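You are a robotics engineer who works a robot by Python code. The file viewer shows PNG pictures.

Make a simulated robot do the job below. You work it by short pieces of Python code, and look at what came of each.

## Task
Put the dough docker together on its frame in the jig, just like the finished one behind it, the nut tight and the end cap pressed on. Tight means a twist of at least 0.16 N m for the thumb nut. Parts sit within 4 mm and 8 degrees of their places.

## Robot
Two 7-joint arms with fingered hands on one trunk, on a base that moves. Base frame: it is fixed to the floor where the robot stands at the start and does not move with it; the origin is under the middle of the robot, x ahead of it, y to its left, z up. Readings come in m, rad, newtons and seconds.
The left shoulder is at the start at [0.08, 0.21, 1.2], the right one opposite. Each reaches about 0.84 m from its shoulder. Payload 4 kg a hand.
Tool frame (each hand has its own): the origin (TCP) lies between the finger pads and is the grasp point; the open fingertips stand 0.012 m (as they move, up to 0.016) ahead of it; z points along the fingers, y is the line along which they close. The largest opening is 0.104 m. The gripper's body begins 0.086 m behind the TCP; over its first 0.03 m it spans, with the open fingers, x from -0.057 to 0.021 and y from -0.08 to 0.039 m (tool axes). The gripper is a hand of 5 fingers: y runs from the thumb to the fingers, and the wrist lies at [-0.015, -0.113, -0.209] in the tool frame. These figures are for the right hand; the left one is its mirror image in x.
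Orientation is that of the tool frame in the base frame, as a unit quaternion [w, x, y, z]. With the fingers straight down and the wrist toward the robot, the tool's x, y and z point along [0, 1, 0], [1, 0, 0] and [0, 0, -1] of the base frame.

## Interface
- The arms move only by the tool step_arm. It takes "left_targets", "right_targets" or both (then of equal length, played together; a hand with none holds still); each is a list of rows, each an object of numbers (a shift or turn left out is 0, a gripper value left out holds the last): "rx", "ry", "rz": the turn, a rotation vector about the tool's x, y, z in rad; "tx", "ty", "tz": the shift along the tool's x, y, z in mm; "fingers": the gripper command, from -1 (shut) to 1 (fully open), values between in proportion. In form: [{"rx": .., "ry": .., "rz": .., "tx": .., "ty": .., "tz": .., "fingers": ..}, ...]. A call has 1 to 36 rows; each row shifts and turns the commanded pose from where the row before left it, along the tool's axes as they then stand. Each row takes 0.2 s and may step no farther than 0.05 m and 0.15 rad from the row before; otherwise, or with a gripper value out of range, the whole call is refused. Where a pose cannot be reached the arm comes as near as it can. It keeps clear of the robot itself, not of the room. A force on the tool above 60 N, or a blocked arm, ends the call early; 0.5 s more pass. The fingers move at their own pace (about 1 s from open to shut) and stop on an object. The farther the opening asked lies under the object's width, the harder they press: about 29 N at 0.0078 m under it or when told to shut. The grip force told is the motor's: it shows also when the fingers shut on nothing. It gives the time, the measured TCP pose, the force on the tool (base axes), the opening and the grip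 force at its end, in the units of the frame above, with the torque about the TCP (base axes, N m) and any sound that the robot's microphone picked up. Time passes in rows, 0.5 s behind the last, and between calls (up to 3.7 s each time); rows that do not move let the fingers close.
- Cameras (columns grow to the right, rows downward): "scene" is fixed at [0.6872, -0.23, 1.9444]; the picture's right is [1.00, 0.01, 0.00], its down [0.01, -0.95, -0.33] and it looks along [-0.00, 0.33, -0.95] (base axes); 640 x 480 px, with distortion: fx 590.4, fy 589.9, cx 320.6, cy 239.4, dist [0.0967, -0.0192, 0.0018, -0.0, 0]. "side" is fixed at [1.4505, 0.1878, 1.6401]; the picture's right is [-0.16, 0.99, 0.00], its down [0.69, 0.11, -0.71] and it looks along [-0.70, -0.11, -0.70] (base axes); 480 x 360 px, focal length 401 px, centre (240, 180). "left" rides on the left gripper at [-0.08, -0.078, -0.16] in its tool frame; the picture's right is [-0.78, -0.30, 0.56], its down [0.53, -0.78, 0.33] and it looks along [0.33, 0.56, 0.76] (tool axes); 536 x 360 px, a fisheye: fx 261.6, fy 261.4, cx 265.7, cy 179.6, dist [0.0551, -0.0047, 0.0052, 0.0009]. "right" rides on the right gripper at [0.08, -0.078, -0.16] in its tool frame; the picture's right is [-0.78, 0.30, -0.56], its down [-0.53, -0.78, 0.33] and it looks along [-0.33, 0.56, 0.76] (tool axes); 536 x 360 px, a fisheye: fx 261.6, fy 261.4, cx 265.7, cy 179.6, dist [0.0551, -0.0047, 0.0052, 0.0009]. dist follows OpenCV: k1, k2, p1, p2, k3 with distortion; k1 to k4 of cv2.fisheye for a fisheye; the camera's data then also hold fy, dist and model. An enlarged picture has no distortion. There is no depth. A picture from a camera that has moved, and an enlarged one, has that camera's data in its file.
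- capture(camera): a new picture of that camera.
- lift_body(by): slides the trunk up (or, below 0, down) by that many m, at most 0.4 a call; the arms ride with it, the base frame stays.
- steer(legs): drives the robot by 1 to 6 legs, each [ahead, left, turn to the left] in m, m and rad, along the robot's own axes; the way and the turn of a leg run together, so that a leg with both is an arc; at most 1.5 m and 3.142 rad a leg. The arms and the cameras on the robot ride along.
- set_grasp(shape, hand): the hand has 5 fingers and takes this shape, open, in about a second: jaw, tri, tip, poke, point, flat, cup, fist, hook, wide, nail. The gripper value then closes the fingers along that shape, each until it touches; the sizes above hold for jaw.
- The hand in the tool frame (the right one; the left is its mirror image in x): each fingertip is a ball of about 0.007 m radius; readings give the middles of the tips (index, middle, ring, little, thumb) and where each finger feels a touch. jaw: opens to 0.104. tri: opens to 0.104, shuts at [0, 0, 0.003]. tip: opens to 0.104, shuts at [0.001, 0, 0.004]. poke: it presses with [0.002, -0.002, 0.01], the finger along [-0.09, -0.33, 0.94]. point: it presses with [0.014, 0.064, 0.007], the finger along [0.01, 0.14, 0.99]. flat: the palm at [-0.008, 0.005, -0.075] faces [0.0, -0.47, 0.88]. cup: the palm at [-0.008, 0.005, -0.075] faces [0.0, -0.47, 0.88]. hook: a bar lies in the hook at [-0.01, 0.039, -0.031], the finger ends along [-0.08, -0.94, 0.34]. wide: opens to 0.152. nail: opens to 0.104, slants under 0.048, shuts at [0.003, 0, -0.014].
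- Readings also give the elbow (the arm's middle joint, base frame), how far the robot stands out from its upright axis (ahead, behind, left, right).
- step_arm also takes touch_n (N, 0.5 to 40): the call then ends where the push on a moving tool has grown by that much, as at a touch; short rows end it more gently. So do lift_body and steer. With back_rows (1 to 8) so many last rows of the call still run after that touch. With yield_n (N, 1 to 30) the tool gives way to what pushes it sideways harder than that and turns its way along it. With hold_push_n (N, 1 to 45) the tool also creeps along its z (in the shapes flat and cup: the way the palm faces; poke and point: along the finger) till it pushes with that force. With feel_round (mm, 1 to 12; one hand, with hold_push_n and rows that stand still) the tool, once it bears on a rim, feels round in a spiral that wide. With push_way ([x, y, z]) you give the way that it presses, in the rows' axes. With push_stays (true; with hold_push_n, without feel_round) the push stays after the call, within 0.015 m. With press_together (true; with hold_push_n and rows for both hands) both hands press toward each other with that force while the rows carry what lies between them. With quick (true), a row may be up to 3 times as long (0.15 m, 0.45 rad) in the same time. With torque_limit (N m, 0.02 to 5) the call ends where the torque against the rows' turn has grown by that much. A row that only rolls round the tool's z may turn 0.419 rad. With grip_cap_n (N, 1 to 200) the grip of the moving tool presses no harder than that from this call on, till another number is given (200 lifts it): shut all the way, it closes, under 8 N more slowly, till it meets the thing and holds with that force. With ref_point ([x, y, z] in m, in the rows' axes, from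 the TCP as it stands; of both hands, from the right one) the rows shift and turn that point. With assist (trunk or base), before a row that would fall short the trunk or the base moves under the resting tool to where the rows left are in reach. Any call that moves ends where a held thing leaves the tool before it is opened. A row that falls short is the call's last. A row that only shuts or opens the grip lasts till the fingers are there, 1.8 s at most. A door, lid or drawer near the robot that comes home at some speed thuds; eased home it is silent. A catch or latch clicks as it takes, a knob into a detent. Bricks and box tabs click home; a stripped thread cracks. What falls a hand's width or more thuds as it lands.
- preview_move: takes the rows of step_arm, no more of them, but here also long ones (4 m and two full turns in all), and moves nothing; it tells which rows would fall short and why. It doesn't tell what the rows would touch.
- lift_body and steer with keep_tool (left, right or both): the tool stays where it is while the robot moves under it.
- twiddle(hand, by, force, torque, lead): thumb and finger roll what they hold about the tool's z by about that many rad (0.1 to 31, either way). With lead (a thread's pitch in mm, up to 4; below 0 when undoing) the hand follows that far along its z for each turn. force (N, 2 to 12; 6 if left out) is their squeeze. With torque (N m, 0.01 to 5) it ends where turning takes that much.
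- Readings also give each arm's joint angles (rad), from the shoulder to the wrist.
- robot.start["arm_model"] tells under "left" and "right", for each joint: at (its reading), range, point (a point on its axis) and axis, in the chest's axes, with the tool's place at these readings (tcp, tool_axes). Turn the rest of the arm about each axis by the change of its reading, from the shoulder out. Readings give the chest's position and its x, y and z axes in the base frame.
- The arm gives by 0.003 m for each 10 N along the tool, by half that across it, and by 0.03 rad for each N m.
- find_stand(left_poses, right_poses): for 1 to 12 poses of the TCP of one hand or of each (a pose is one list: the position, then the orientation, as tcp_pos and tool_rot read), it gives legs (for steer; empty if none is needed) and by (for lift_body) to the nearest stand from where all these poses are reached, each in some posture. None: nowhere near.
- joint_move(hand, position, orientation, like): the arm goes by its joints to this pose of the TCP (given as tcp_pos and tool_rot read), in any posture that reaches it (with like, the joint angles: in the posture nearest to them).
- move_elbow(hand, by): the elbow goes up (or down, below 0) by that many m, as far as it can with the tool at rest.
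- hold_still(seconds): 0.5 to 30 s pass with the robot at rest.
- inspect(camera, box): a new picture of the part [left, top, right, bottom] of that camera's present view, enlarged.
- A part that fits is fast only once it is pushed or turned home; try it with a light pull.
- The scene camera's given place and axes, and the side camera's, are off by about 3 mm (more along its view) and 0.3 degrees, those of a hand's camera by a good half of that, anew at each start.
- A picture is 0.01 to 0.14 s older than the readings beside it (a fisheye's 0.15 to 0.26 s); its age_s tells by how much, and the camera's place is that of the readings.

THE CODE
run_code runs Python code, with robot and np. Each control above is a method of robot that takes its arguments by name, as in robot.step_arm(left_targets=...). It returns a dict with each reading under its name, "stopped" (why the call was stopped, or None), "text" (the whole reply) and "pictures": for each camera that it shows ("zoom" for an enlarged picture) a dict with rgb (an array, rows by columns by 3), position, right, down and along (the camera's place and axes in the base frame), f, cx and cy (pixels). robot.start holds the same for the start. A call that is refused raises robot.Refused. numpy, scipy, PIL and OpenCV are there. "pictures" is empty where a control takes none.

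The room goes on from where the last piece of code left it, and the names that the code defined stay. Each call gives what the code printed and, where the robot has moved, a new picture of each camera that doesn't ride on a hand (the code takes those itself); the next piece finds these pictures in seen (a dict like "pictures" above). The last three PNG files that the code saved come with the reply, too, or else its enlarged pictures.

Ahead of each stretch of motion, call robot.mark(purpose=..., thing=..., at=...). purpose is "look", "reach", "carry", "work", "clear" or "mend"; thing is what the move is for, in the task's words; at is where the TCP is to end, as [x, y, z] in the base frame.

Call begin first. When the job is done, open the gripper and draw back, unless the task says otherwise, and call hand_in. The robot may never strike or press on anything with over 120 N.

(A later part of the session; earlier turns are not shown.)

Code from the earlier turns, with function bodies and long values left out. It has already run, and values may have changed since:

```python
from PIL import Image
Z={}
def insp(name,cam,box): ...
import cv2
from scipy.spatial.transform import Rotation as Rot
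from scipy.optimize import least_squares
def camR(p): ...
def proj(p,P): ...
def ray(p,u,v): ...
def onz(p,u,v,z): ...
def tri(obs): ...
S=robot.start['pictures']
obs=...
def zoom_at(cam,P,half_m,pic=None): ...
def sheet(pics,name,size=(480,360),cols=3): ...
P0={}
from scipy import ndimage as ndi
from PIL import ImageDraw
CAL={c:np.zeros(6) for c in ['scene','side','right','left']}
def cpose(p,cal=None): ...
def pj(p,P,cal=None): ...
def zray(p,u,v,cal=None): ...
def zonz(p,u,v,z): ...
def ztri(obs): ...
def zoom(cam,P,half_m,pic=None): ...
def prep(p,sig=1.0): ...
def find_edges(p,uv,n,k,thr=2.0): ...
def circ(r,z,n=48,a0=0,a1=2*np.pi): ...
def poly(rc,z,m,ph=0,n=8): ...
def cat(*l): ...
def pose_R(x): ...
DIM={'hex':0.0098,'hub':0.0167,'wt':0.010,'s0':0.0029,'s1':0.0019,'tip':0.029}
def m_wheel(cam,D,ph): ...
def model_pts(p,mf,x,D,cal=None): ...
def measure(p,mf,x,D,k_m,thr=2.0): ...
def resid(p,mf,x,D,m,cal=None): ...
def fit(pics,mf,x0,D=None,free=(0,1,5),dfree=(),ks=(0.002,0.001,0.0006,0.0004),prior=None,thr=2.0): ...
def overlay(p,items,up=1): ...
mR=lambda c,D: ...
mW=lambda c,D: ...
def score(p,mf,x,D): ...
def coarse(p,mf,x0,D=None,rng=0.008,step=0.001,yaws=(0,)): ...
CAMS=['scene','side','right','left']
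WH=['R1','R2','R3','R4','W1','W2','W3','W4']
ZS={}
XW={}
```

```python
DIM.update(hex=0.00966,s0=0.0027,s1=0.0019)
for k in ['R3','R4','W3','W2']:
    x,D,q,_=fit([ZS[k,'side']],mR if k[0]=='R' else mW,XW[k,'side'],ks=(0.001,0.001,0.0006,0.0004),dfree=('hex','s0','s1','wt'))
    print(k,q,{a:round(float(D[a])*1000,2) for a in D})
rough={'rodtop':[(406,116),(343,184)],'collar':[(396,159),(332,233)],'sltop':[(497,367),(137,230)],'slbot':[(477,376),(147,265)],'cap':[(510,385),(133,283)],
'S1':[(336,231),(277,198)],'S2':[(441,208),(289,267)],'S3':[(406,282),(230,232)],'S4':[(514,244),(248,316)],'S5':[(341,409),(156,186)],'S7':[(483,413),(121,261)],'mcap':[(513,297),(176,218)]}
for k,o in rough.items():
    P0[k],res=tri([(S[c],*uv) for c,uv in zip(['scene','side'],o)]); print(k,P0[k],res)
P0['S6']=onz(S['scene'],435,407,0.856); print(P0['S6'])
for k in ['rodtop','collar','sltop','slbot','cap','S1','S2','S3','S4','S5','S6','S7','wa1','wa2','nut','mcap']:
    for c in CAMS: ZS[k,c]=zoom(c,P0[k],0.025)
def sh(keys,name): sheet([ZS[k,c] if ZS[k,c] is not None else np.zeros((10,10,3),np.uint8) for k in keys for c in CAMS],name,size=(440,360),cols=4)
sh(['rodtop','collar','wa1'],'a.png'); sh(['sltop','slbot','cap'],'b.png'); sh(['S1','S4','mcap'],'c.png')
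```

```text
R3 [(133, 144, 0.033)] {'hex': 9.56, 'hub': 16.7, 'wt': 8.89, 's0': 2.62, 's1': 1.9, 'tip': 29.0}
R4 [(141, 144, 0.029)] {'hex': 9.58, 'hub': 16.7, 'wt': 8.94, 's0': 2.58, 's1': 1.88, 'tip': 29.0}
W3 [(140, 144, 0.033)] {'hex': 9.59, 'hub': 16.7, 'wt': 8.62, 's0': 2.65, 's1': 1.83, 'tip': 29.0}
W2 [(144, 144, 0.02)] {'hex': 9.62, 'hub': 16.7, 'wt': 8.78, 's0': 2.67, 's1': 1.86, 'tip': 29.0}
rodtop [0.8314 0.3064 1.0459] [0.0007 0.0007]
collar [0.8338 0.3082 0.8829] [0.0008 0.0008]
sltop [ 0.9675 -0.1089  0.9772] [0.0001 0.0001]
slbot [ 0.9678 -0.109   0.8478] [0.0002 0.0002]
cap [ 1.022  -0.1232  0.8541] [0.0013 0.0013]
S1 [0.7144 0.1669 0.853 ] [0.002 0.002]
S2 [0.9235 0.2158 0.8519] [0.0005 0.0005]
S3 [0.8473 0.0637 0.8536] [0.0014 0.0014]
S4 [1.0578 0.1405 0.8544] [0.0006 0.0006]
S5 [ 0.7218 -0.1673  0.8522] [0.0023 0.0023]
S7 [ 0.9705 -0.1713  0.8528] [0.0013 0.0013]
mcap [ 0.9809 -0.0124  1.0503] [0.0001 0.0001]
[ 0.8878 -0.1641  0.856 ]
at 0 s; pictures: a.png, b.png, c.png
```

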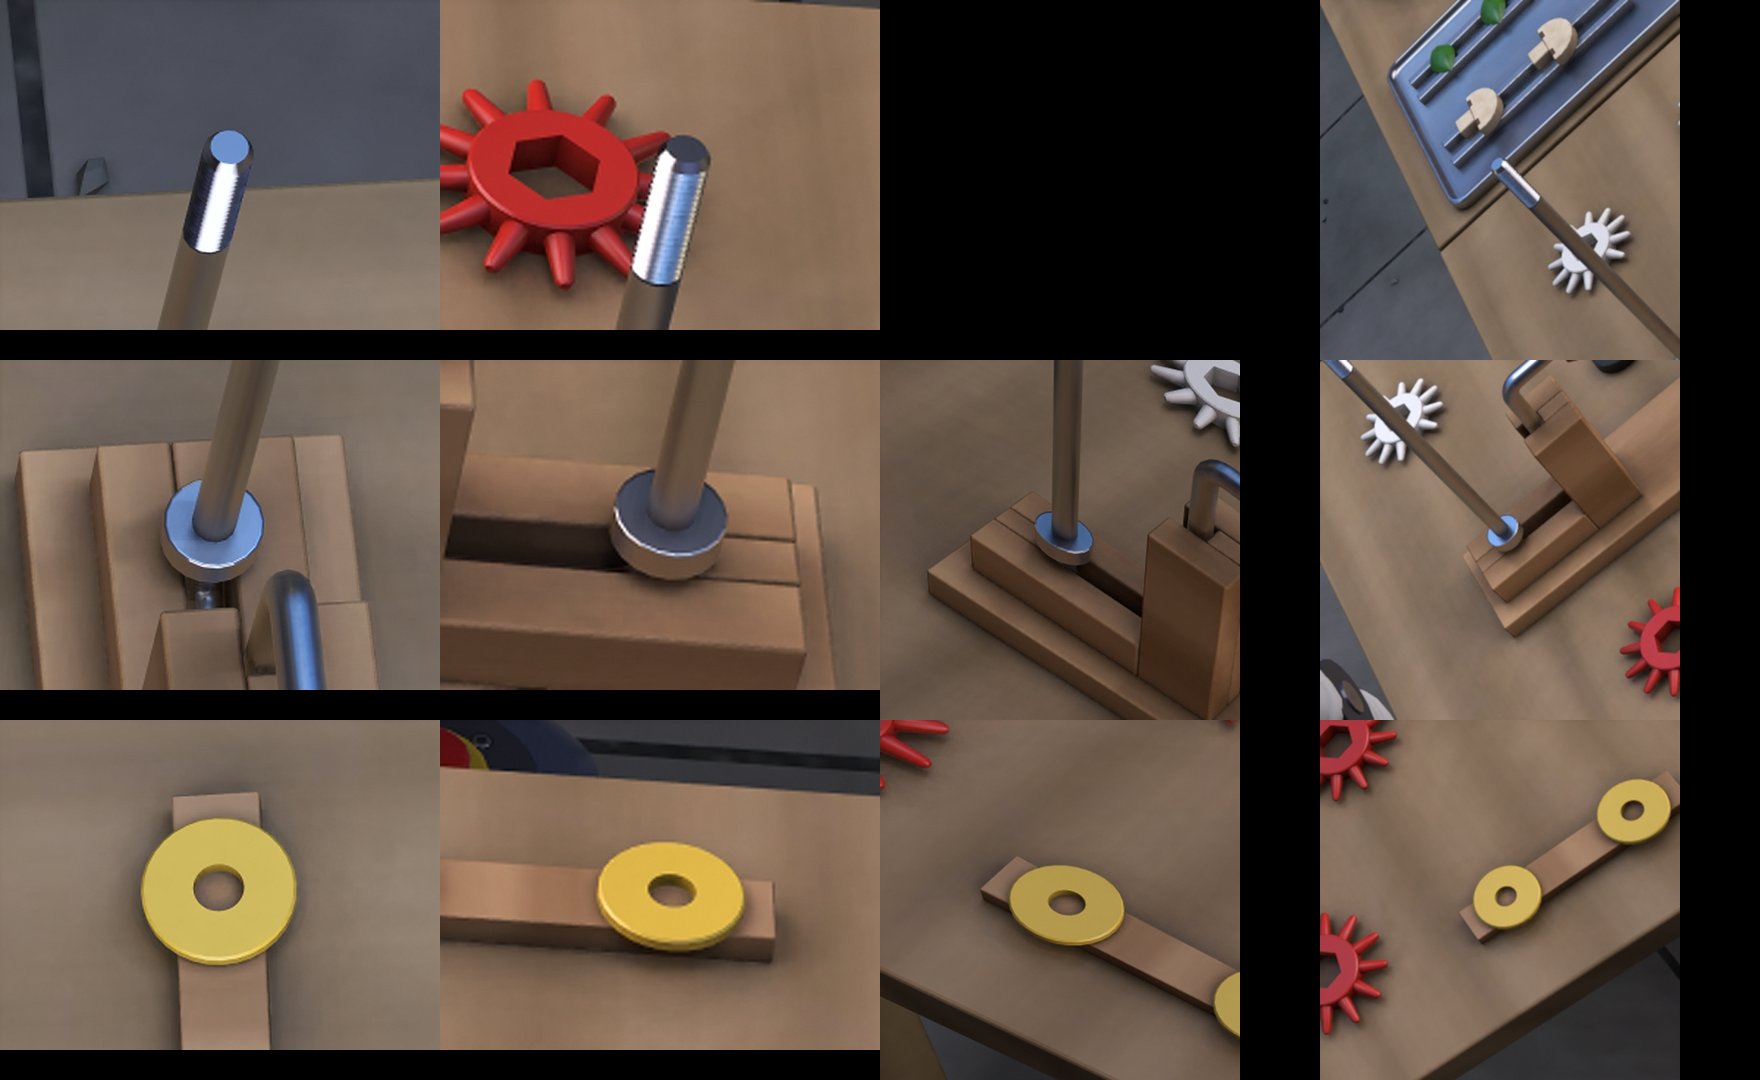

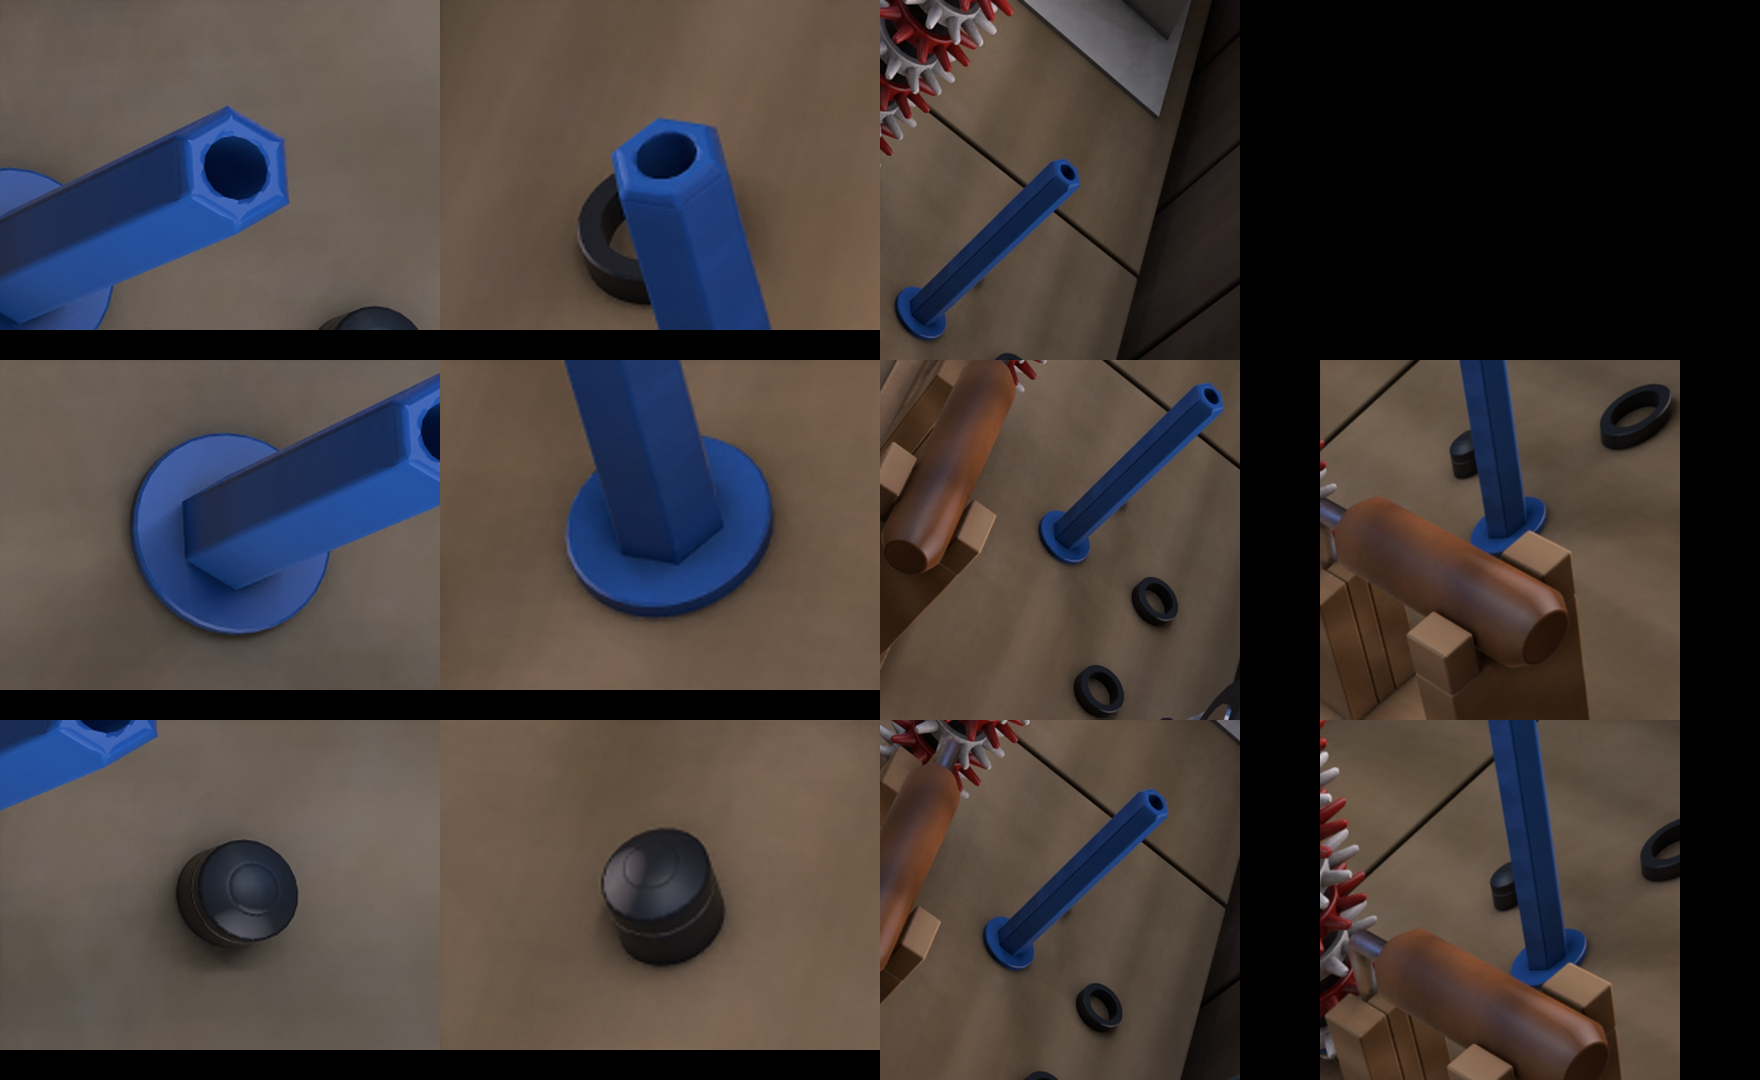

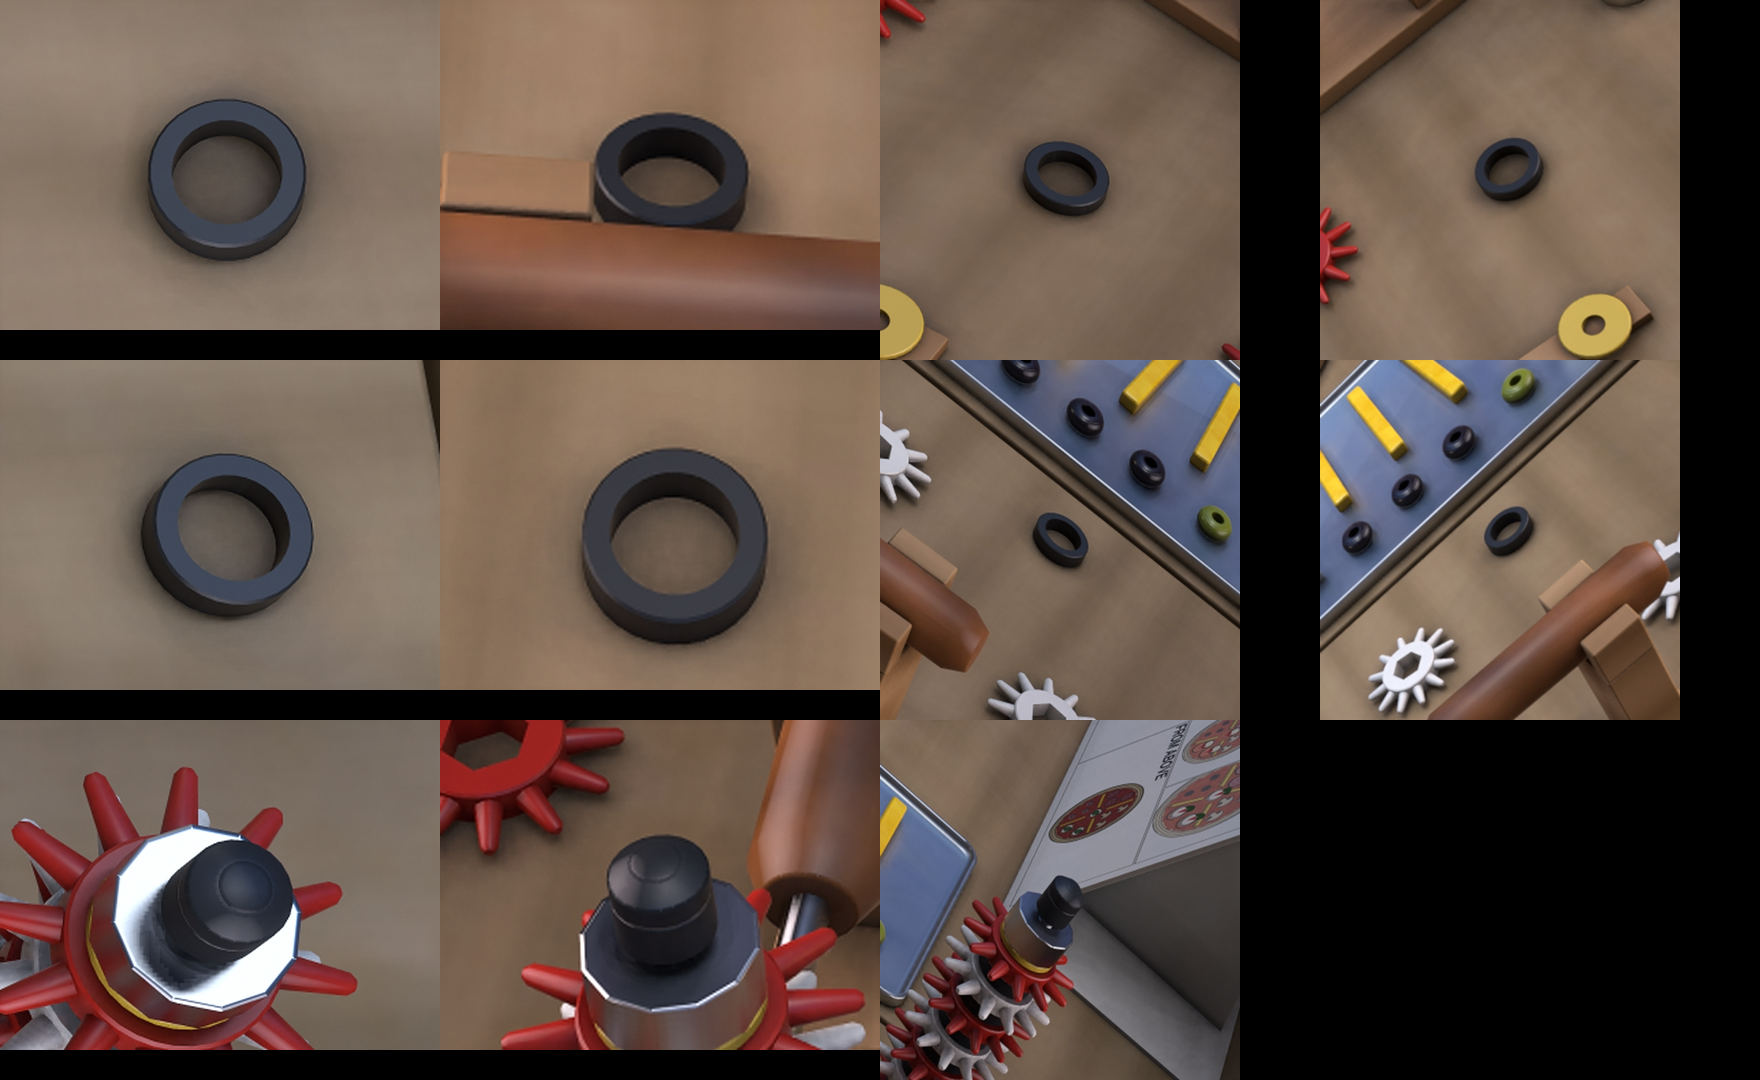

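```python
DIM.update(hex=0.0096,s0=0.00265,s1=0.00188,wt=0.009,
  sp_o=0.014,sp_i=0.0098,sp_h=0.007, wa_o=0.014,wa_i=0.0046,wa_h=0.002, nu_o=0.0145,nu_i=0.004,nu_h=0.012,
  rod=0.004,rodf=0.0028,rodL=0.163,col=0.009,colh=0.006, sl_c=0.0092,sl_b=0.0045,sl_L=0.127,fl_r=0.0165,fl_h=0.003, cap_r=0.0075,cap_h=0.016)
def azim(cam): return np.arctan2(cam[1],cam[0])
def ring(cam,ro,ri,h,z=0,n=24,inner_bottom=True):
    a=azim(cam); el=np.arctan2(cam[2]-z,np.hypot(cam[0],cam[1]))
    L=[circ(ro,z,n,a+np.pi/2,a+3*np.pi/2),circ(ro,z-h,n,a-np.pi/2,a+np.pi/2)]
    if ri: L.append(circ(ri,z,n+8,a,a+2*np.pi))
    if ri and inner_bottom:
        half=np.arccos(np.clip(h/np.tan(max(el,0.1))/(2*ri),0,0.98))*0.85
        L.append(circ(ri,z-h,n//2,a+np.pi-half,a+np.pi+half))
    return cat(*L)
def cyl(cam,r,z0,z1,n=16):
    a=azim(cam); da=np.arccos(np.clip(r/max(np.hypot(cam[0],cam[1]),r*1.01),-1,1)); P=[]
    for s in (1,-1):
        P.append(np.stack([np.full(n,r*np.cos(a+s*da)),np.full(n,r*np.sin(a+s*da)),np.linspace(z0,z1,n)],1))
    return np.vstack(P),np.tile([0,0,1.],(2*n,1))
mS=lambda c,D:ring(c,D['sp_o'],D['sp_i'],D['sp_h'])
mA=lambda c,D:ring(c,D['wa_o'],D['wa_i'],D['wa_h'],inner_bottom=False)
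def mN(c,D):
    a=azim(c); return cat(poly(D['nu_o'],0,12,n=4),circ(D['nu_o']*0.985,-D['nu_h'],16,a-1.3,a+1.3))
def mRodTop(c,D):
    a=azim(c); return cat(circ(D['rodf'],0,24),cyl(c,D['rod'],-0.003,-0.035,12))
def mCollar(c,D):
    a=azim(c); return cat(circ(D['col'],0,32,a-2.5,a+2.5),cyl(c,D['rod'],0.012,0.035,10))
def hexlines(c,rc,z0,z1,n=10):
    P=[];a=np.arange(6)*np.pi/3
    for i in range(6):
        vis=[ (c[0]*np.cos(a[i]+s*np.pi/6)+c[1]*np.sin(a[i]+s*np.pi/6))>rc*0.866 for s in (1,-1)]
        P.append((np.stack([np.full(n,rc*np.cos(a[i])),np.full(n,rc*np.sin(a[i])),np.linspace(z0,z1,n)],1),sum(vis)))
    an=[np.arctan2(np.cross(-c[:2],p[0][0,:2]-c[:2]),np.dot(-c[:2],p[0][0,:2]-c[:2])) for p in P]
    near=np.argsort([np.hypot(*(p[0][0,:2]-c[:2])) for p in P])
    idx=[int(np.argmin(an)),int(np.argmax(an))]; idx.append([int(i) for i in near if i not in idx][0])
    return np.vstack([P[i][0] for i in idx]),np.tile([0,0,1.],(3*n,1))
def mSlTop(c,D): return cat(circ(D['sl_b'],0,32),hexlines(c,D['sl_c'],-0.008,-0.035))
def mSlBot(c,D):  # origin top of flange
    a=azim(c); return cat(circ(D['fl_r'],-D['fl_h'],20,a-1.5,a+1.5),circ(D['fl_r'],0,8,a+1.6,a+2.3),circ(D['fl_r'],0,8,a-2.3,a-1.6),hexlines(c,D['sl_c'],0.004,0.03))
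def mCap(c,D):
    a=azim(c); return cat(circ(D['cap_r'],-D['cap_h'],20,a-1.5,a+1.5),cyl(c,D['cap_r'],-0.005,-D['cap_h']+0.001,6),circ(D['cap_r'],-0.003,16,a+1.7,a+2*np.pi-1.7))
MF={**{k:(mR if k[0]=='R' else mW) for k in WH},**{'S%d'%i:mS for i in range(1,8)},'wa1':mA,'wa2':mA,'nut':mN,'rodtop':mRodTop,'collar':mCollar,'sltop':mSlTop,'slbot':mSlBot,'cap':mCap}
def bundle(items,X,cams,use,DK,prior_extra,zlink,ks=(0.0008,0.0005,0.0004)):
    global DIM
    SIG={'scene':[0.005]*3+[0.003,0.003,0.005],'side':[0.005]*3+[0.003,0.003,0.005],'right':[0.003]*3+[0.0017]*2+[0.0025],'left':[0.003]*3+[0.0017]*2+[0.0025]}
    for k_m in ks:
        ms={(k,c):measure(ZS[k,c],MF[k],X[k],DIM,k_m) for k in items for c in cams if use(k,c)}
        n=len(items)
        def un(v):
            Y={k:X[k]+np.array([v[4*i]*1e-3,v[4*i+1]*1e-3,v[4*i+2]*1e-3,0,0,v[4*i+3]*0.03]) for i,k in enumerate(items)}
            cal={c:CAL[c]+v[4*n+6*j:4*n+6*j+6]*1e-3 for j,c in enumerate(cams)}
            E=dict(DIM)
            for j,d in enumerate(DK): E[d]=DIM[d]+v[4*n+6*len(cams)+j]*1e-3
            return Y,cal,E
        def f(v):
            Y,cal,E=un(v); r=[]
            for (k,c),m in ms.items():
                e=resid(ZS[k,c],MF[k],Y[k],E,m,cal[c]); s=max(k_m*250,0.1)
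                r.append(np.sign(e)*s*np.sqrt(np.log1p((e/s)**2))/0.25)
            r+=[cal[c]/SIG[c] for c in cams]; r.append(v*1e-2); r.append(zlink(Y,E))
            return np.concatenate(r)
        s=least_squares(f,np.zeros(4*n+6*len(cams)+len(DK)),diff_step=None,max_nfev=12)
        Y,cal,E=un(s.x); X.update(Y); CAL.update(cal); DIM=E
    return ms
# stage 1: wheels, each camera with its own edge points
X={k:XW[k,'scene'].copy() for k in WH}
ms={(k,c):measure(ZS[k,c],MF[k],fit([ZS[k,c]],MF[k],XW[k,c],ks=(0.0006,0.0004))[0],DIM,0.0004) for k in WH for c in CAMS if (k,c) not in [('W1','left'),('W4','side'),('R2','side')]}
SIG={'scene':[0.005]*3+[0.003,0.003,0.005],'side':[0.005]*3+[0.003,0.003,0.005],'right':[0.003]*3+[0.0017]*2+[0.0025],'left':[0.003]*3+[0.0017]*2+[0.0025]}
def un(v):
    return {k:X[k]+np.array([v[3*i]*1e-3,v[3*i+1]*1e-3,v[24]*1e-3,0,0,v[3*i+2]*0.03]) for i,k in enumerate(WH)},{c:v[25+6*j:31+6*j]*1e-3 for j,c in enumerate(CAMS)}
def f(v,s):
    Y,cal=un(v); r=[]
    for (k,c),m in ms.items():
        e=resid(ZS[k,c],MF[k],Y[k],DIM,m,cal[c]); r.append(np.sign(e)*s*np.sqrt(np.log1p((e/s)**2))/0.25)
    return np.concatenate(r+[cal[c]/SIG[c] for c in CAMS])
v=np.zeros(49)
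for s_ in (5,0.5,0.15): v=least_squares(f,v,args=(s_,),max_nfev=15).x
Y,cal=un(v); X.update(Y); CAL.update(cal)
for c in CAMS: print(c,CAL[c]*1000)
for k in WH: print(k,X[k],[round(float(np.median(abs(resid(ZS[k,c],MF[k],X[k],DIM,ms[k,c])))),3) for c in CAMS if (k,c) in ms])
```

```text
scene [-0.9439  1.8367 -2.3311  1.0471  0.5342  1.21  ]
side [-3.9221  1.7527 -1.2282 -1.7548 -0.3578  1.1528]
right [ 2.4101 -0.633   0.0354  0.5211  0.2434 -0.9852]
left [ 1.6596  1.0829  3.365  -0.6503  0.6703  1.4025]
R1 [0.6371 0.3178 0.8604 0.     0.     0.8781] [0.036, 0.043, 0.042, 0.068]
R2 [0.737  0.2628 0.8604 0.     0.     0.8209] [0.035, 0.047, 0.087]
R3 [0.6842 0.0565 0.8604 0.     0.     0.1042] [0.029, 0.041, 0.047, 0.058]
R4 [ 0.7902 -0.1301  0.8604  0.      0.      0.0483] [0.053, 0.047, 0.066, 0.068]
W1 [0.9835 0.3372 0.8604 0.     0.     0.1474] [0.049, 0.03, 0.07]
W2 [1.0159 0.2256 0.8604 0.     0.     0.3786] [0.042, 0.035, 0.086, 0.123]
W3 [0.941  0.088  0.8604 0.     0.     0.4265] [0.046, 0.048, 0.083, 0.153]
W4 [ 0.6814 -0.0754  0.8604  0.      0.      0.6561] [0.062, 0.069, 0.113]
at 0 s; pictures: none, as the robot has not moved
```

```python
ZT=0.8514
def fitpart(k,z,cams,free=(0,1),dfree=(),yaws=(0,),rng=0.007,xy=None):
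    p=ZS[k,'scene']; uv=pj(p,P0[k],np.zeros(6))[0]; c=zonz(p,*uv,z) if xy is None else xy
    x=coarse(p,MF[k],[c[0],c[1],z,0,0,0],rng=rng,step=0.0005,yaws=yaws)
    x=fit([p],MF[k],x,free=[a for a in free if a!=2],ks=(0.001,0.0006))[0]
    pics=[ZS[k,c] for c in cams if ZS[k,c] is not None]
    x,D,q,_=fit(pics,MF[k],x,free=free,dfree=dfree,ks=(0.002,0.0012,0.0008,0.0005,0.0004))
    print(k,x,q,{a:round(float(D[a])*1000,2) for a in dfree}); X[k]=x; return D
DD={}
for i in range(1,8): DD['S%d'%i]=fitpart('S%d'%i,ZT+0.007,['scene','side','right'],free=(0,1,2),dfree=('sp_o','sp_i','sp_h'))
for k in ('wa1','wa2'): DD[k]=fitpart(k,0.861,CAMS,free=(0,1,2),dfree=('wa_o','wa_i','wa_h'))
DD['nut']=fitpart('nut',ZT+0.012,CAMS,free=(0,1,2,5),dfree=('nu_o','nu_h'),yaws=np.radians(np.arange(0,30,3)))
DD['cap']=fitpart('cap',ZT+0.016,['scene','side'],free=(0,1,2),dfree=('cap_r','cap_h'),xy=[1.020,-0.124])
def manual(k,pts):
    o=[]
    for c,(u,v) in pts.items():
        p=ZS[k,c]; s=min(440/p['rgb'].shape[1],360/p['rgb'].shape[0]); o.append((p,u/s,v/s))
    return ztri(o)
for k,pts in {'rodtop':{'scene':(229,147),'side':(686-440,150),'left':(1497-1320,163)},'collar':{'scene':(214,524-360),'side':(670-440,511-360),'right':(1064-880,534-360)},
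  'sltop':{'scene':(236,167),'side':(666-440,155),'right':(1067-880,172)},'slbot':{'scene':(233,531-360),'side':(668-440,520-360)}}.items():
    P,res=manual(k,pts); print(k,P,res); X[k]=np.r_[P,0,0,0]
def refit(k,cams,free,dfree):
    x,D,q,_=fit([ZS[k,c] for c in cams],MF[k],X[k],free=free,dfree=dfree,ks=(0.001,0.0008,0.0005,0.0004)); X[k]=x;DD[k]=D
    print(k,x,q,{a:round(float(D[a])*1000,2) for a in dfree})
refit('rodtop',['scene','side','left'],(0,1,2),('rod','rodf'))
refit('collar',CAMS,(0,1,2),('rod','col'))
for k in ('sltop','slbot'): X[k][5]=np.radians(35)
refit('sltop',['scene','side','right'],(0,1,2,5),('sl_c','sl_b'))
refit('slbot',['scene','side','right'],(0,1,2,5),('sl_c','fl_r','fl_h'))
def sho(keys,name,cams=CAMS): sheet([overlay(ZS[k,c],[(MF[k],X[k],DD.get(k,DIM))]) if ZS[k,c] is not None else np.zeros((10,10,3),np.uint8) for k in keys for c in cams],name,size=(400,300),cols=4)
sho(['rodtop','collar','sltop','slbot','cap','S3','wa2','nut'],'a.png',['scene','side'])
```

```text
S1 [0.714  0.164  0.8592 0.     0.     0.    ] [(89, 92, 0.027), (66, 92, 0.054), (90, 92, 0.042)] {'sp_o': 13.81, 'sp_i': 9.71, 'sp_h': 7.7}
S2 [0.9214 0.2121 0.8592 0.     0.     0.    ] [(89, 92, 0.027), (89, 92, 0.04), (46, 92, 0.061)] {'sp_o': 13.82, 'sp_i': 9.71, 'sp_h': 7.65}
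S3 [0.8462 0.0612 0.8591 0.     0.     0.    ] [(91, 92, 0.038), (85, 92, 0.053), (76, 92, 0.063)] {'sp_o': 13.82, 'sp_i': 9.7, 'sp_h': 7.6}
S4 [1.057  0.1384 0.8591 0.     0.     0.    ] [(91, 92, 0.029), (90, 92, 0.037), (64, 92, 0.087)] {'sp_o': 13.82, 'sp_i': 9.71, 'sp_h': 7.61}
S5 [ 0.72   -0.1687  0.8592  0.      0.      0.    ] [(58, 92, 0.112), (79, 92, 0.072), (79, 92, 0.039)] {'sp_o': 13.73, 'sp_i': 9.69, 'sp_h': 7.6}
S6 [ 0.8874 -0.1635  0.8591  0.      0.      0.    ] [(87, 92, 0.034), (31, 92, 0.08), (68, 92, 0.095)] {'sp_o': 13.85, 'sp_i': 9.7, 'sp_h': 7.49}
S7 [ 0.9687 -0.1738  0.8591  0.      0.      0.    ] [(79, 92, 0.061), (74, 92, 0.069), (68, 92, 0.085)] {'sp_o': 13.78, 'sp_i': 9.7, 'sp_h': 7.56}
wa1 [0.6204 0.2335 0.8613 0.     0.     0.    ] [(66, 80, 0.074), (71, 80, 0.06), (69, 80, 0.062), (51, 80, 0.062)] {'wa_o': 13.59, 'wa_i': 4.51, 'wa_h': 3.05}
wa2 [0.6239 0.1737 0.8613 0.     0.     0.    ] [(65, 80, 0.097), (73, 80, 0.076), (64, 80, 0.068), (51, 80, 0.085)] {'wa_o': 13.65, 'wa_i': 4.49, 'wa_h': 2.94}
nut [0.7654 0.0765 0.8633 0.     0.     0.3349] [(38, 64, 0.119), (33, 64, 0.124), (30, 64, 0.165), (15, 64, 0.315)] {'nu_o': 14.14, 'nu_h': 12.23}
cap [ 1.0212 -0.1251  0.8671  0.      0.      0.    ] [(44, 48, 0.033), (42, 48, 0.059)] {'cap_r': 7.92, 'cap_h': 15.44}
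rodtop [0.8313 0.3047 1.0532] [0.0002 0.0002 0.0003]
collar [0.8309 0.3056 0.8891] [0.0003 0.0002 0.0002]
sltop [ 0.966  -0.1101  0.9839] [0.0001 0.0001 0.0001]
slbot [ 0.9663 -0.11    0.8549] [0.0001 0.0001]
rodtop [0.8312 0.3049 1.0532 0.     0.     0.    ] [(41, 48, 0.103), (27, 48, 0.06), (28, 48, 0.139)] {'rod': 3.86, 'rodf': 2.94}
collar [0.8311 0.3056 0.8891 0.     0.     0.    ] [(35, 52, 0.062), (41, 52, 0.063), (33, 52, 0.096), (41, 52, 0.071)] {'rod': 3.88, 'col': 8.7}
sltop [ 0.9661 -0.1101  0.984   0.      0.      0.4936] [(61, 62, 0.038), (49, 62, 0.051), (33, 62, 0.14)] {'sl_c': 9.17, 'sl_b': 4.44}
slbot [ 0.9661 -0.1101  0.8546  0.      0.      0.5061] [(62, 66, 0.03), (48, 66, 0.088), (47, 66, 0.055)] {'sl_c': 9.15, 'fl_r': 15.9, 'fl_h': 2.91}
at 0 s; pictures: a.png
```

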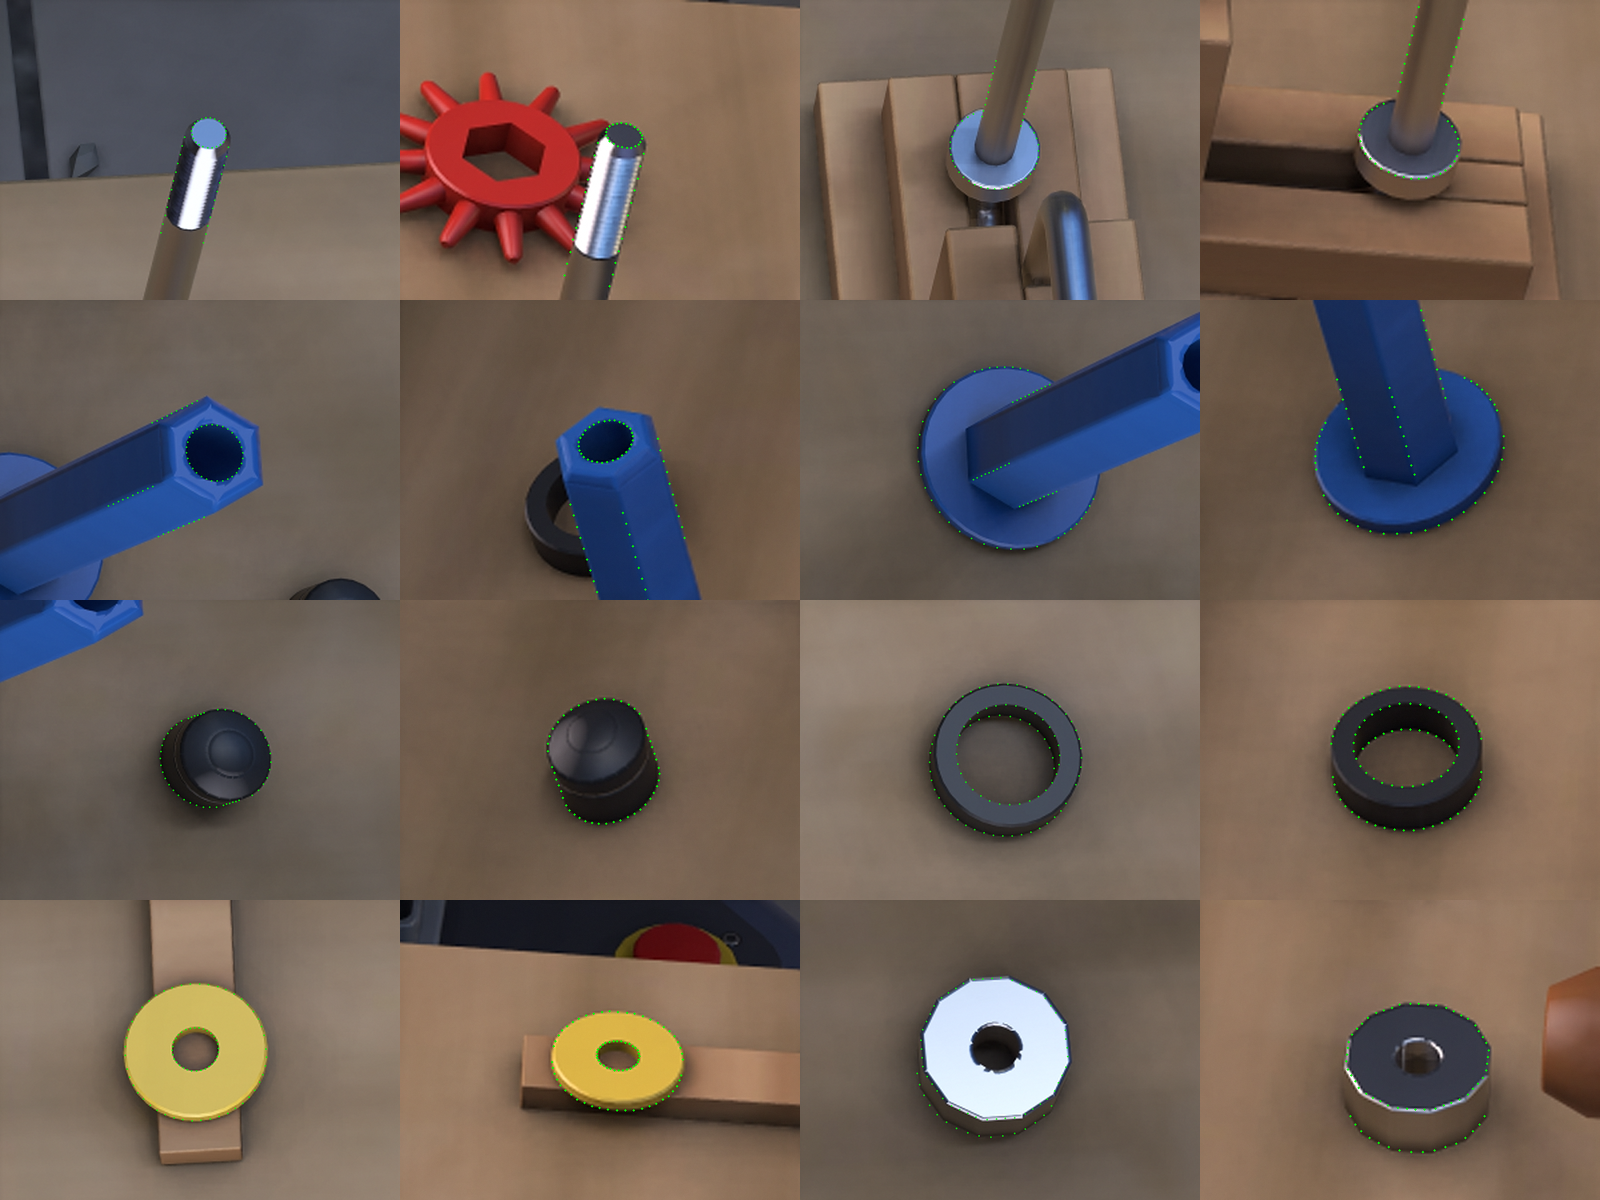

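```python
DIM.update(sp_o=0.01382,sp_i=0.0097,sp_h=0.00765,wa_o=0.01362,wa_i=0.0045,wa_h=0.003,nu_o=0.01414,nu_h=0.012,rod=0.00388,rodf=0.00294,col=0.0087,sl_c=0.00916,sl_b=0.00444,fl_r=0.0159,fl_h=0.0029,cap_r=0.0079,cap_h=0.0155)
print('table corners',onz(S['scene'],266,127,ZT),onz(S['scene'],275,466,ZT),onz(S['scene'],577,452,ZT),onz(S['scene'],513,113,ZT))
print('wall foot (floor)',onz(S['right'],325/2,585/2,0),onz(S['right'],283/2,700/2,0),onz(S['scene'],100,474,0),onz(S['scene'],270,465,0))
def G(name,cam,box):
    z=dict(robot.inspect(camera=cam,box=box)['pictures']['zoom']); z['cam']=cam; Z[name]=z; return z
a=G('r_under','right',[0,110,250,360]); b=G('l_under','left',[290,110,536,356])
sheet([a,b],'a.png',size=(800,800),cols=2)
a=G('sc_jig','scene',[330,105,480,260]); b=G('si_jig','side',[240,170,360,260])
sheet([a,b],'b.png',size=(960,720),cols=2)
a=G('sc_mod','scene',[370,260,540,390]); b=G('si_mod','side',[130,170,250,295])
sheet([a,b],'c.png',size=(960,720),cols=2)
```

```text
table corners [0.5693 0.3958 0.8514] [ 0.6096 -0.2618  0.8514] [ 1.1228 -0.2314  0.8514] [1.0845 0.4299 0.8514]
wall foot (floor) [ 0.4786 -0.2683  0.    ] [ 0.1723 -0.2868  0.    ] [ 0.0275 -0.3045  0.    ] [ 0.5339 -0.2838  0.    ]
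at 0 s; pictures: a.png, b.png, c.png
```

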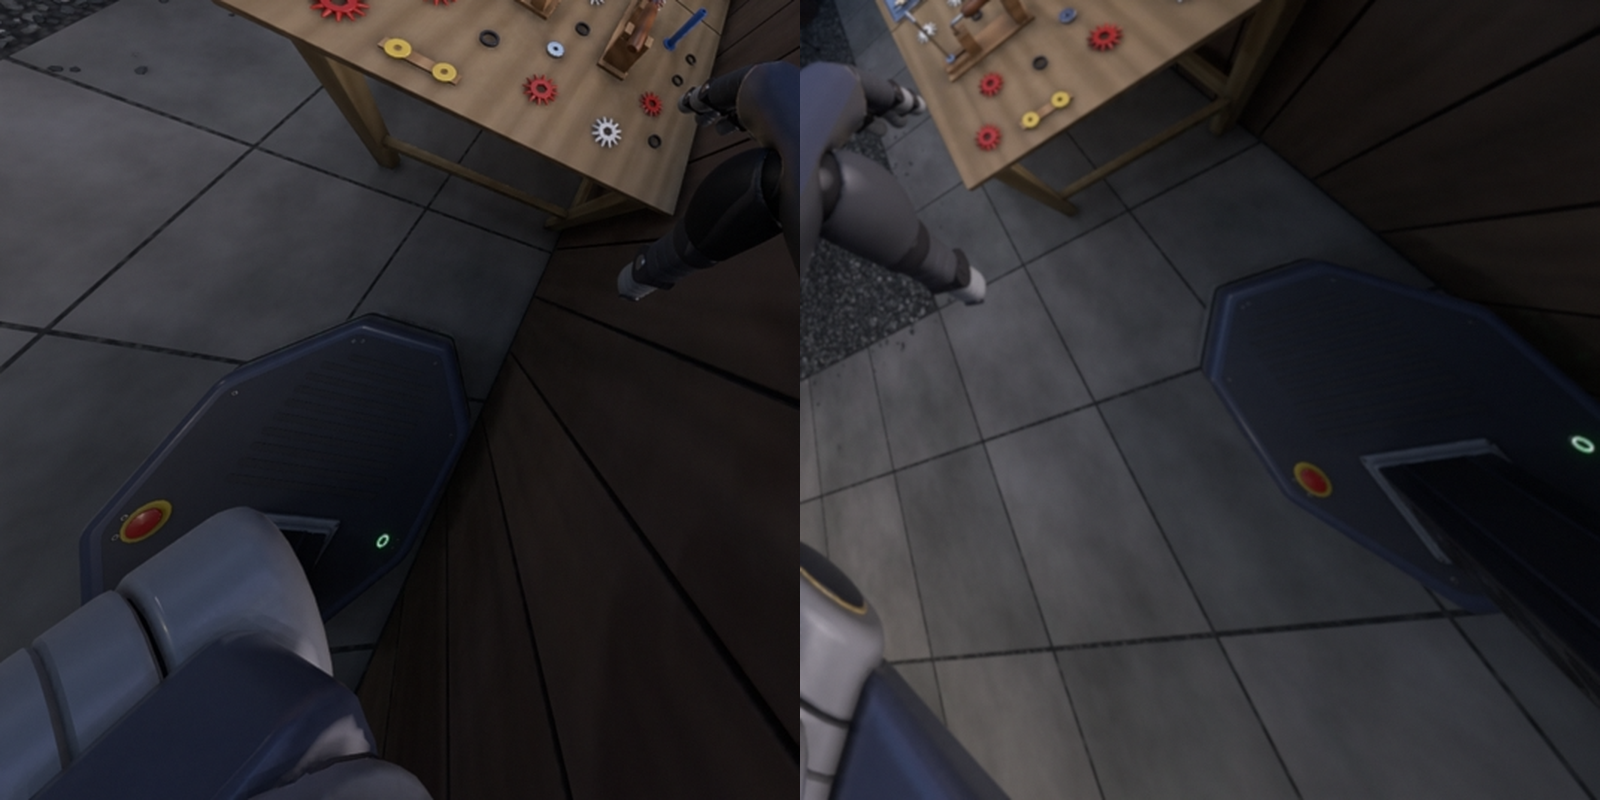

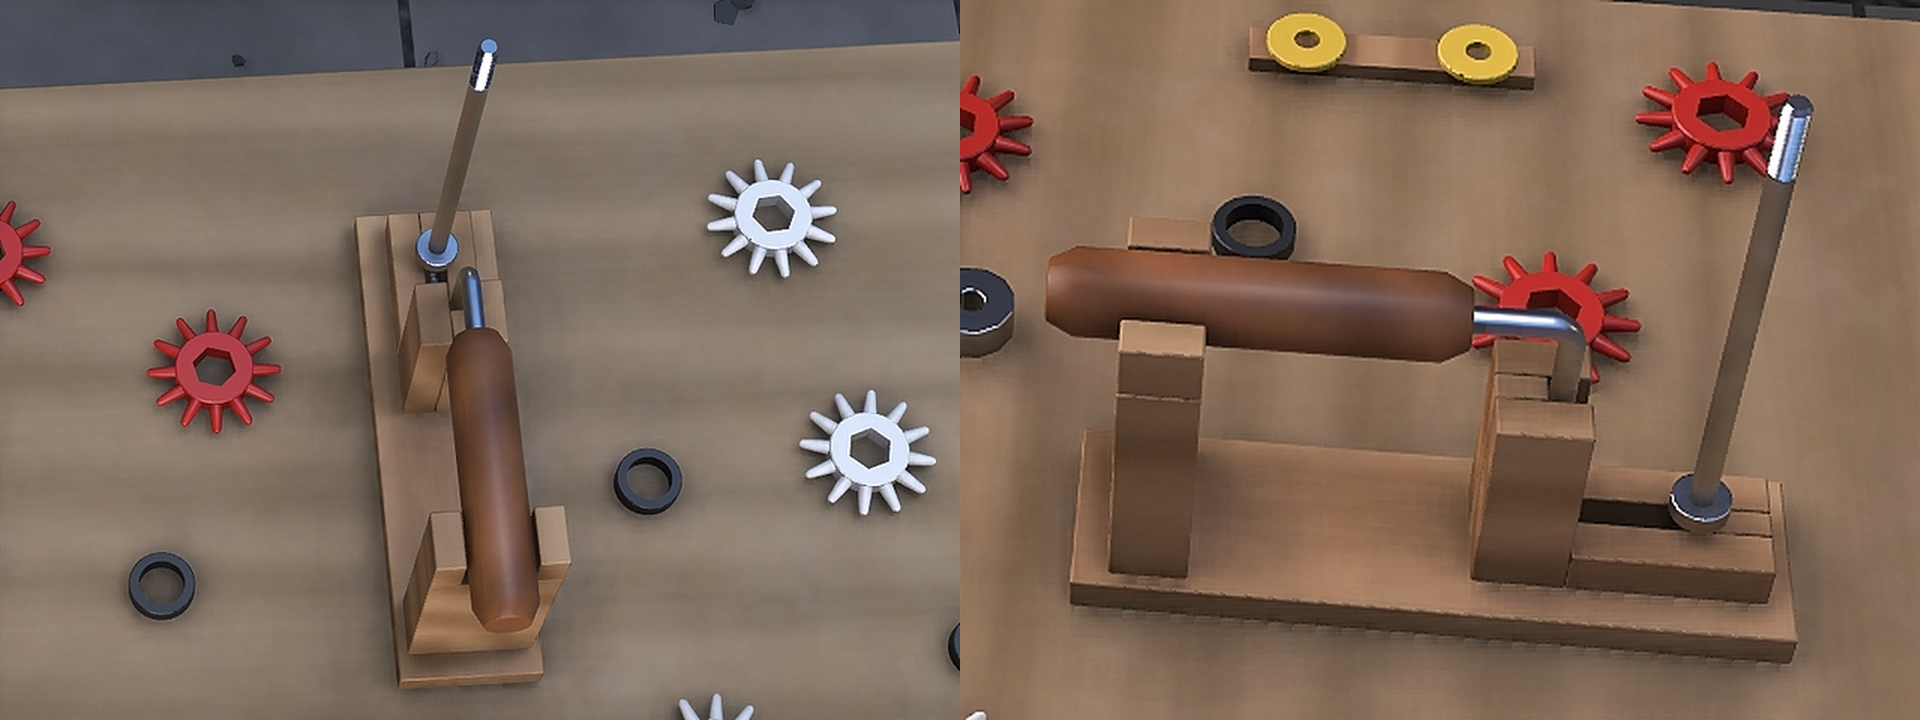

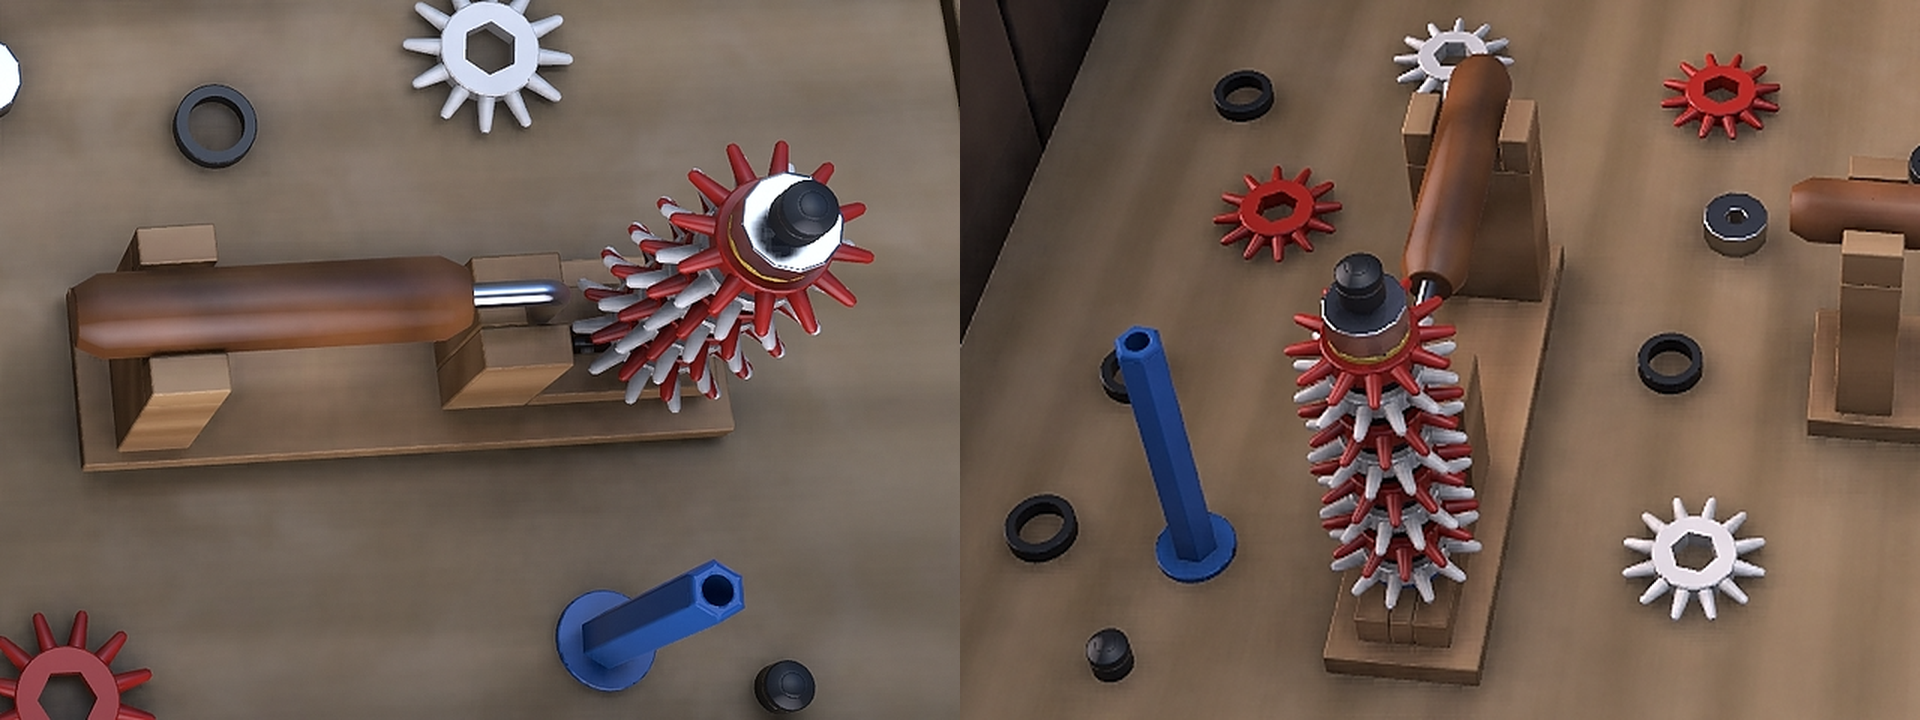

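```python
def T2(a,b,pa,pb,sa,sb): return ztri([(Z[a],pa[0]/sa,pa[1]/sa),(Z[b],pb[0]/sb,pb[1]/sb)])
J={}
for n,pa,pb in [('post top -x+y',(414,285),(1591-960,341)),('post top +x+y',(499,281),(1594-960,404)),('post top -x-y',(416,344),(1493-960,338)),('cradle top -x-y',(436,571),(1130-960,217)),('cradle top +x-y',(571,563),(1119-960,350)),('cradle top +x+y',(564,507),(1204-960,353)),
  ('base +x+y',(491,211),(1797-960,642)),('base +x-y',(543,674),(1070-960,585)),('handle end',(508,618),(1048-960,285)),('bend',(469,272),(1570-960,322))]:
    J[n]=T2('sc_jig','si_jig',pa,pb,1.5,2.0); print(n,*J[n])
print('model cap',T2('sc_mod','si_mod',(812,208),(1358-960,266),1.5,2.0))
print('model cradle',T2('sc_mod','si_mod',(150,357),(1412-960,93),1.5,2.0),T2('sc_mod','si_mod',(214,226),(1531-960,142),1.5,2.0))
for n,pa,pb in [('leg L foot',(390,166),(1074-800,214)),('rail L',(390,143),(1065-800,191)),('rail R',(566,214),(1226-800,103)),('base front L',(365,314),(1216-800,288)),('base front R',(455,340),(1310-800,260)),('base side L',(235,367),(1202-800,367))]:
    print(n,*T2('r_under','l_under',pa,pb,800/536,800/536))
# arm model
AM=robot.start['arm_model']
def fk(hand,q,full=False):
    m=AM[hand]; T=np.eye(4); pts=[]
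    for i in range(7):
        a=np.array(m['axis'][i]);a/=np.linalg.norm(a);p=np.array(m['point'][i])
        pts.append(T[:3,:3]@p+T[:3,3])
        R=Rot.from_rotvec(a*(q[i]-m['at'][i])).as_matrix(); A=np.eye(4);A[:3,:3]=R;A[:3,3]=p-R@p; T=T@A
    P=T[:3,:3]@np.array(m['tcp'])+T[:3,3]; R=T[:3,:3]@np.array(m['tool_axes']).T
    return (P,R,np.array(pts)) if full else (P,R)
for h in ('left','right'):
    P,R,pts=fk(h,AM[h]['at'],True); print(h,P,np.linalg.norm(pts[3]-pts[1]),np.linalg.norm(pts[5]-pts[3]),R.T@(pts[5]-P),R.T@(pts[6]-P))
```

```text
post top -x+y [0.8152 0.2666 0.9333] [0.0008 0.0008]
post top +x+y [0.848  0.2655 0.9425] [0.0023 0.0023]
post top -x-y [0.8158 0.2399 0.9312] [0.0006 0.0006]
cradle top -x-y [0.8158 0.1312 0.9639] [0.0003 0.0003]
cradle top +x-y [0.867  0.1344 0.9645] [0.0004 0.0004]
cradle top +x+y [0.8653 0.1574 0.9652] [0.0008 0.0008]
base +x+y [0.8593 0.3373 0.8621] [0.0005 0.0005]
base +x-y [0.8718 0.1237 0.861 ] [0.0002 0.0002]
handle end [0.8429 0.1121 0.9616] [0.0007 0.0007]
bend [0.8338 0.258  0.9613] [0.0002 0.0002]
model cap (array([ 0.9799, -0.0154,  1.0587]), array([0.0006, 0.0006]))
model cradle (array([ 0.81  , -0.0452,  0.9683]), array([0.0053, 0.0053])) (array([0.8287, 0.002 , 0.9634]), array([0.0014, 0.0014]))
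leg L foot [ 0.6085  0.3499 -0.0867] [0.0022 0.0022]
rail L [0.6034 0.2929 0.3364] [0.0018 0.0018]
rail R [ 0.6571 -0.2171  0.214 ] [0.0031 0.0031]
base front L [0.252  0.1066 0.204 ] [0.0005 0.0005]
base front R [ 0.2365 -0.1239  0.086 ] [0.0002 0.0002]
base side L [0.1129 0.243  0.2026] [0.0003 0.0003]
left [0.4256 0.273  0.0366] 0.3006607057797876 0.3006748908705215 [ 0.015  -0.1135 -0.2093] [ 0.015  -0.0714 -0.1533]
right [ 0.4862 -0.0553  0.0101] 0.3007305937213572 0.30065791191984287 [-0.015  -0.1135 -0.2093] [-0.015  -0.0714 -0.1533]
at 0 s; pictures: none, as the robot has not moved
```

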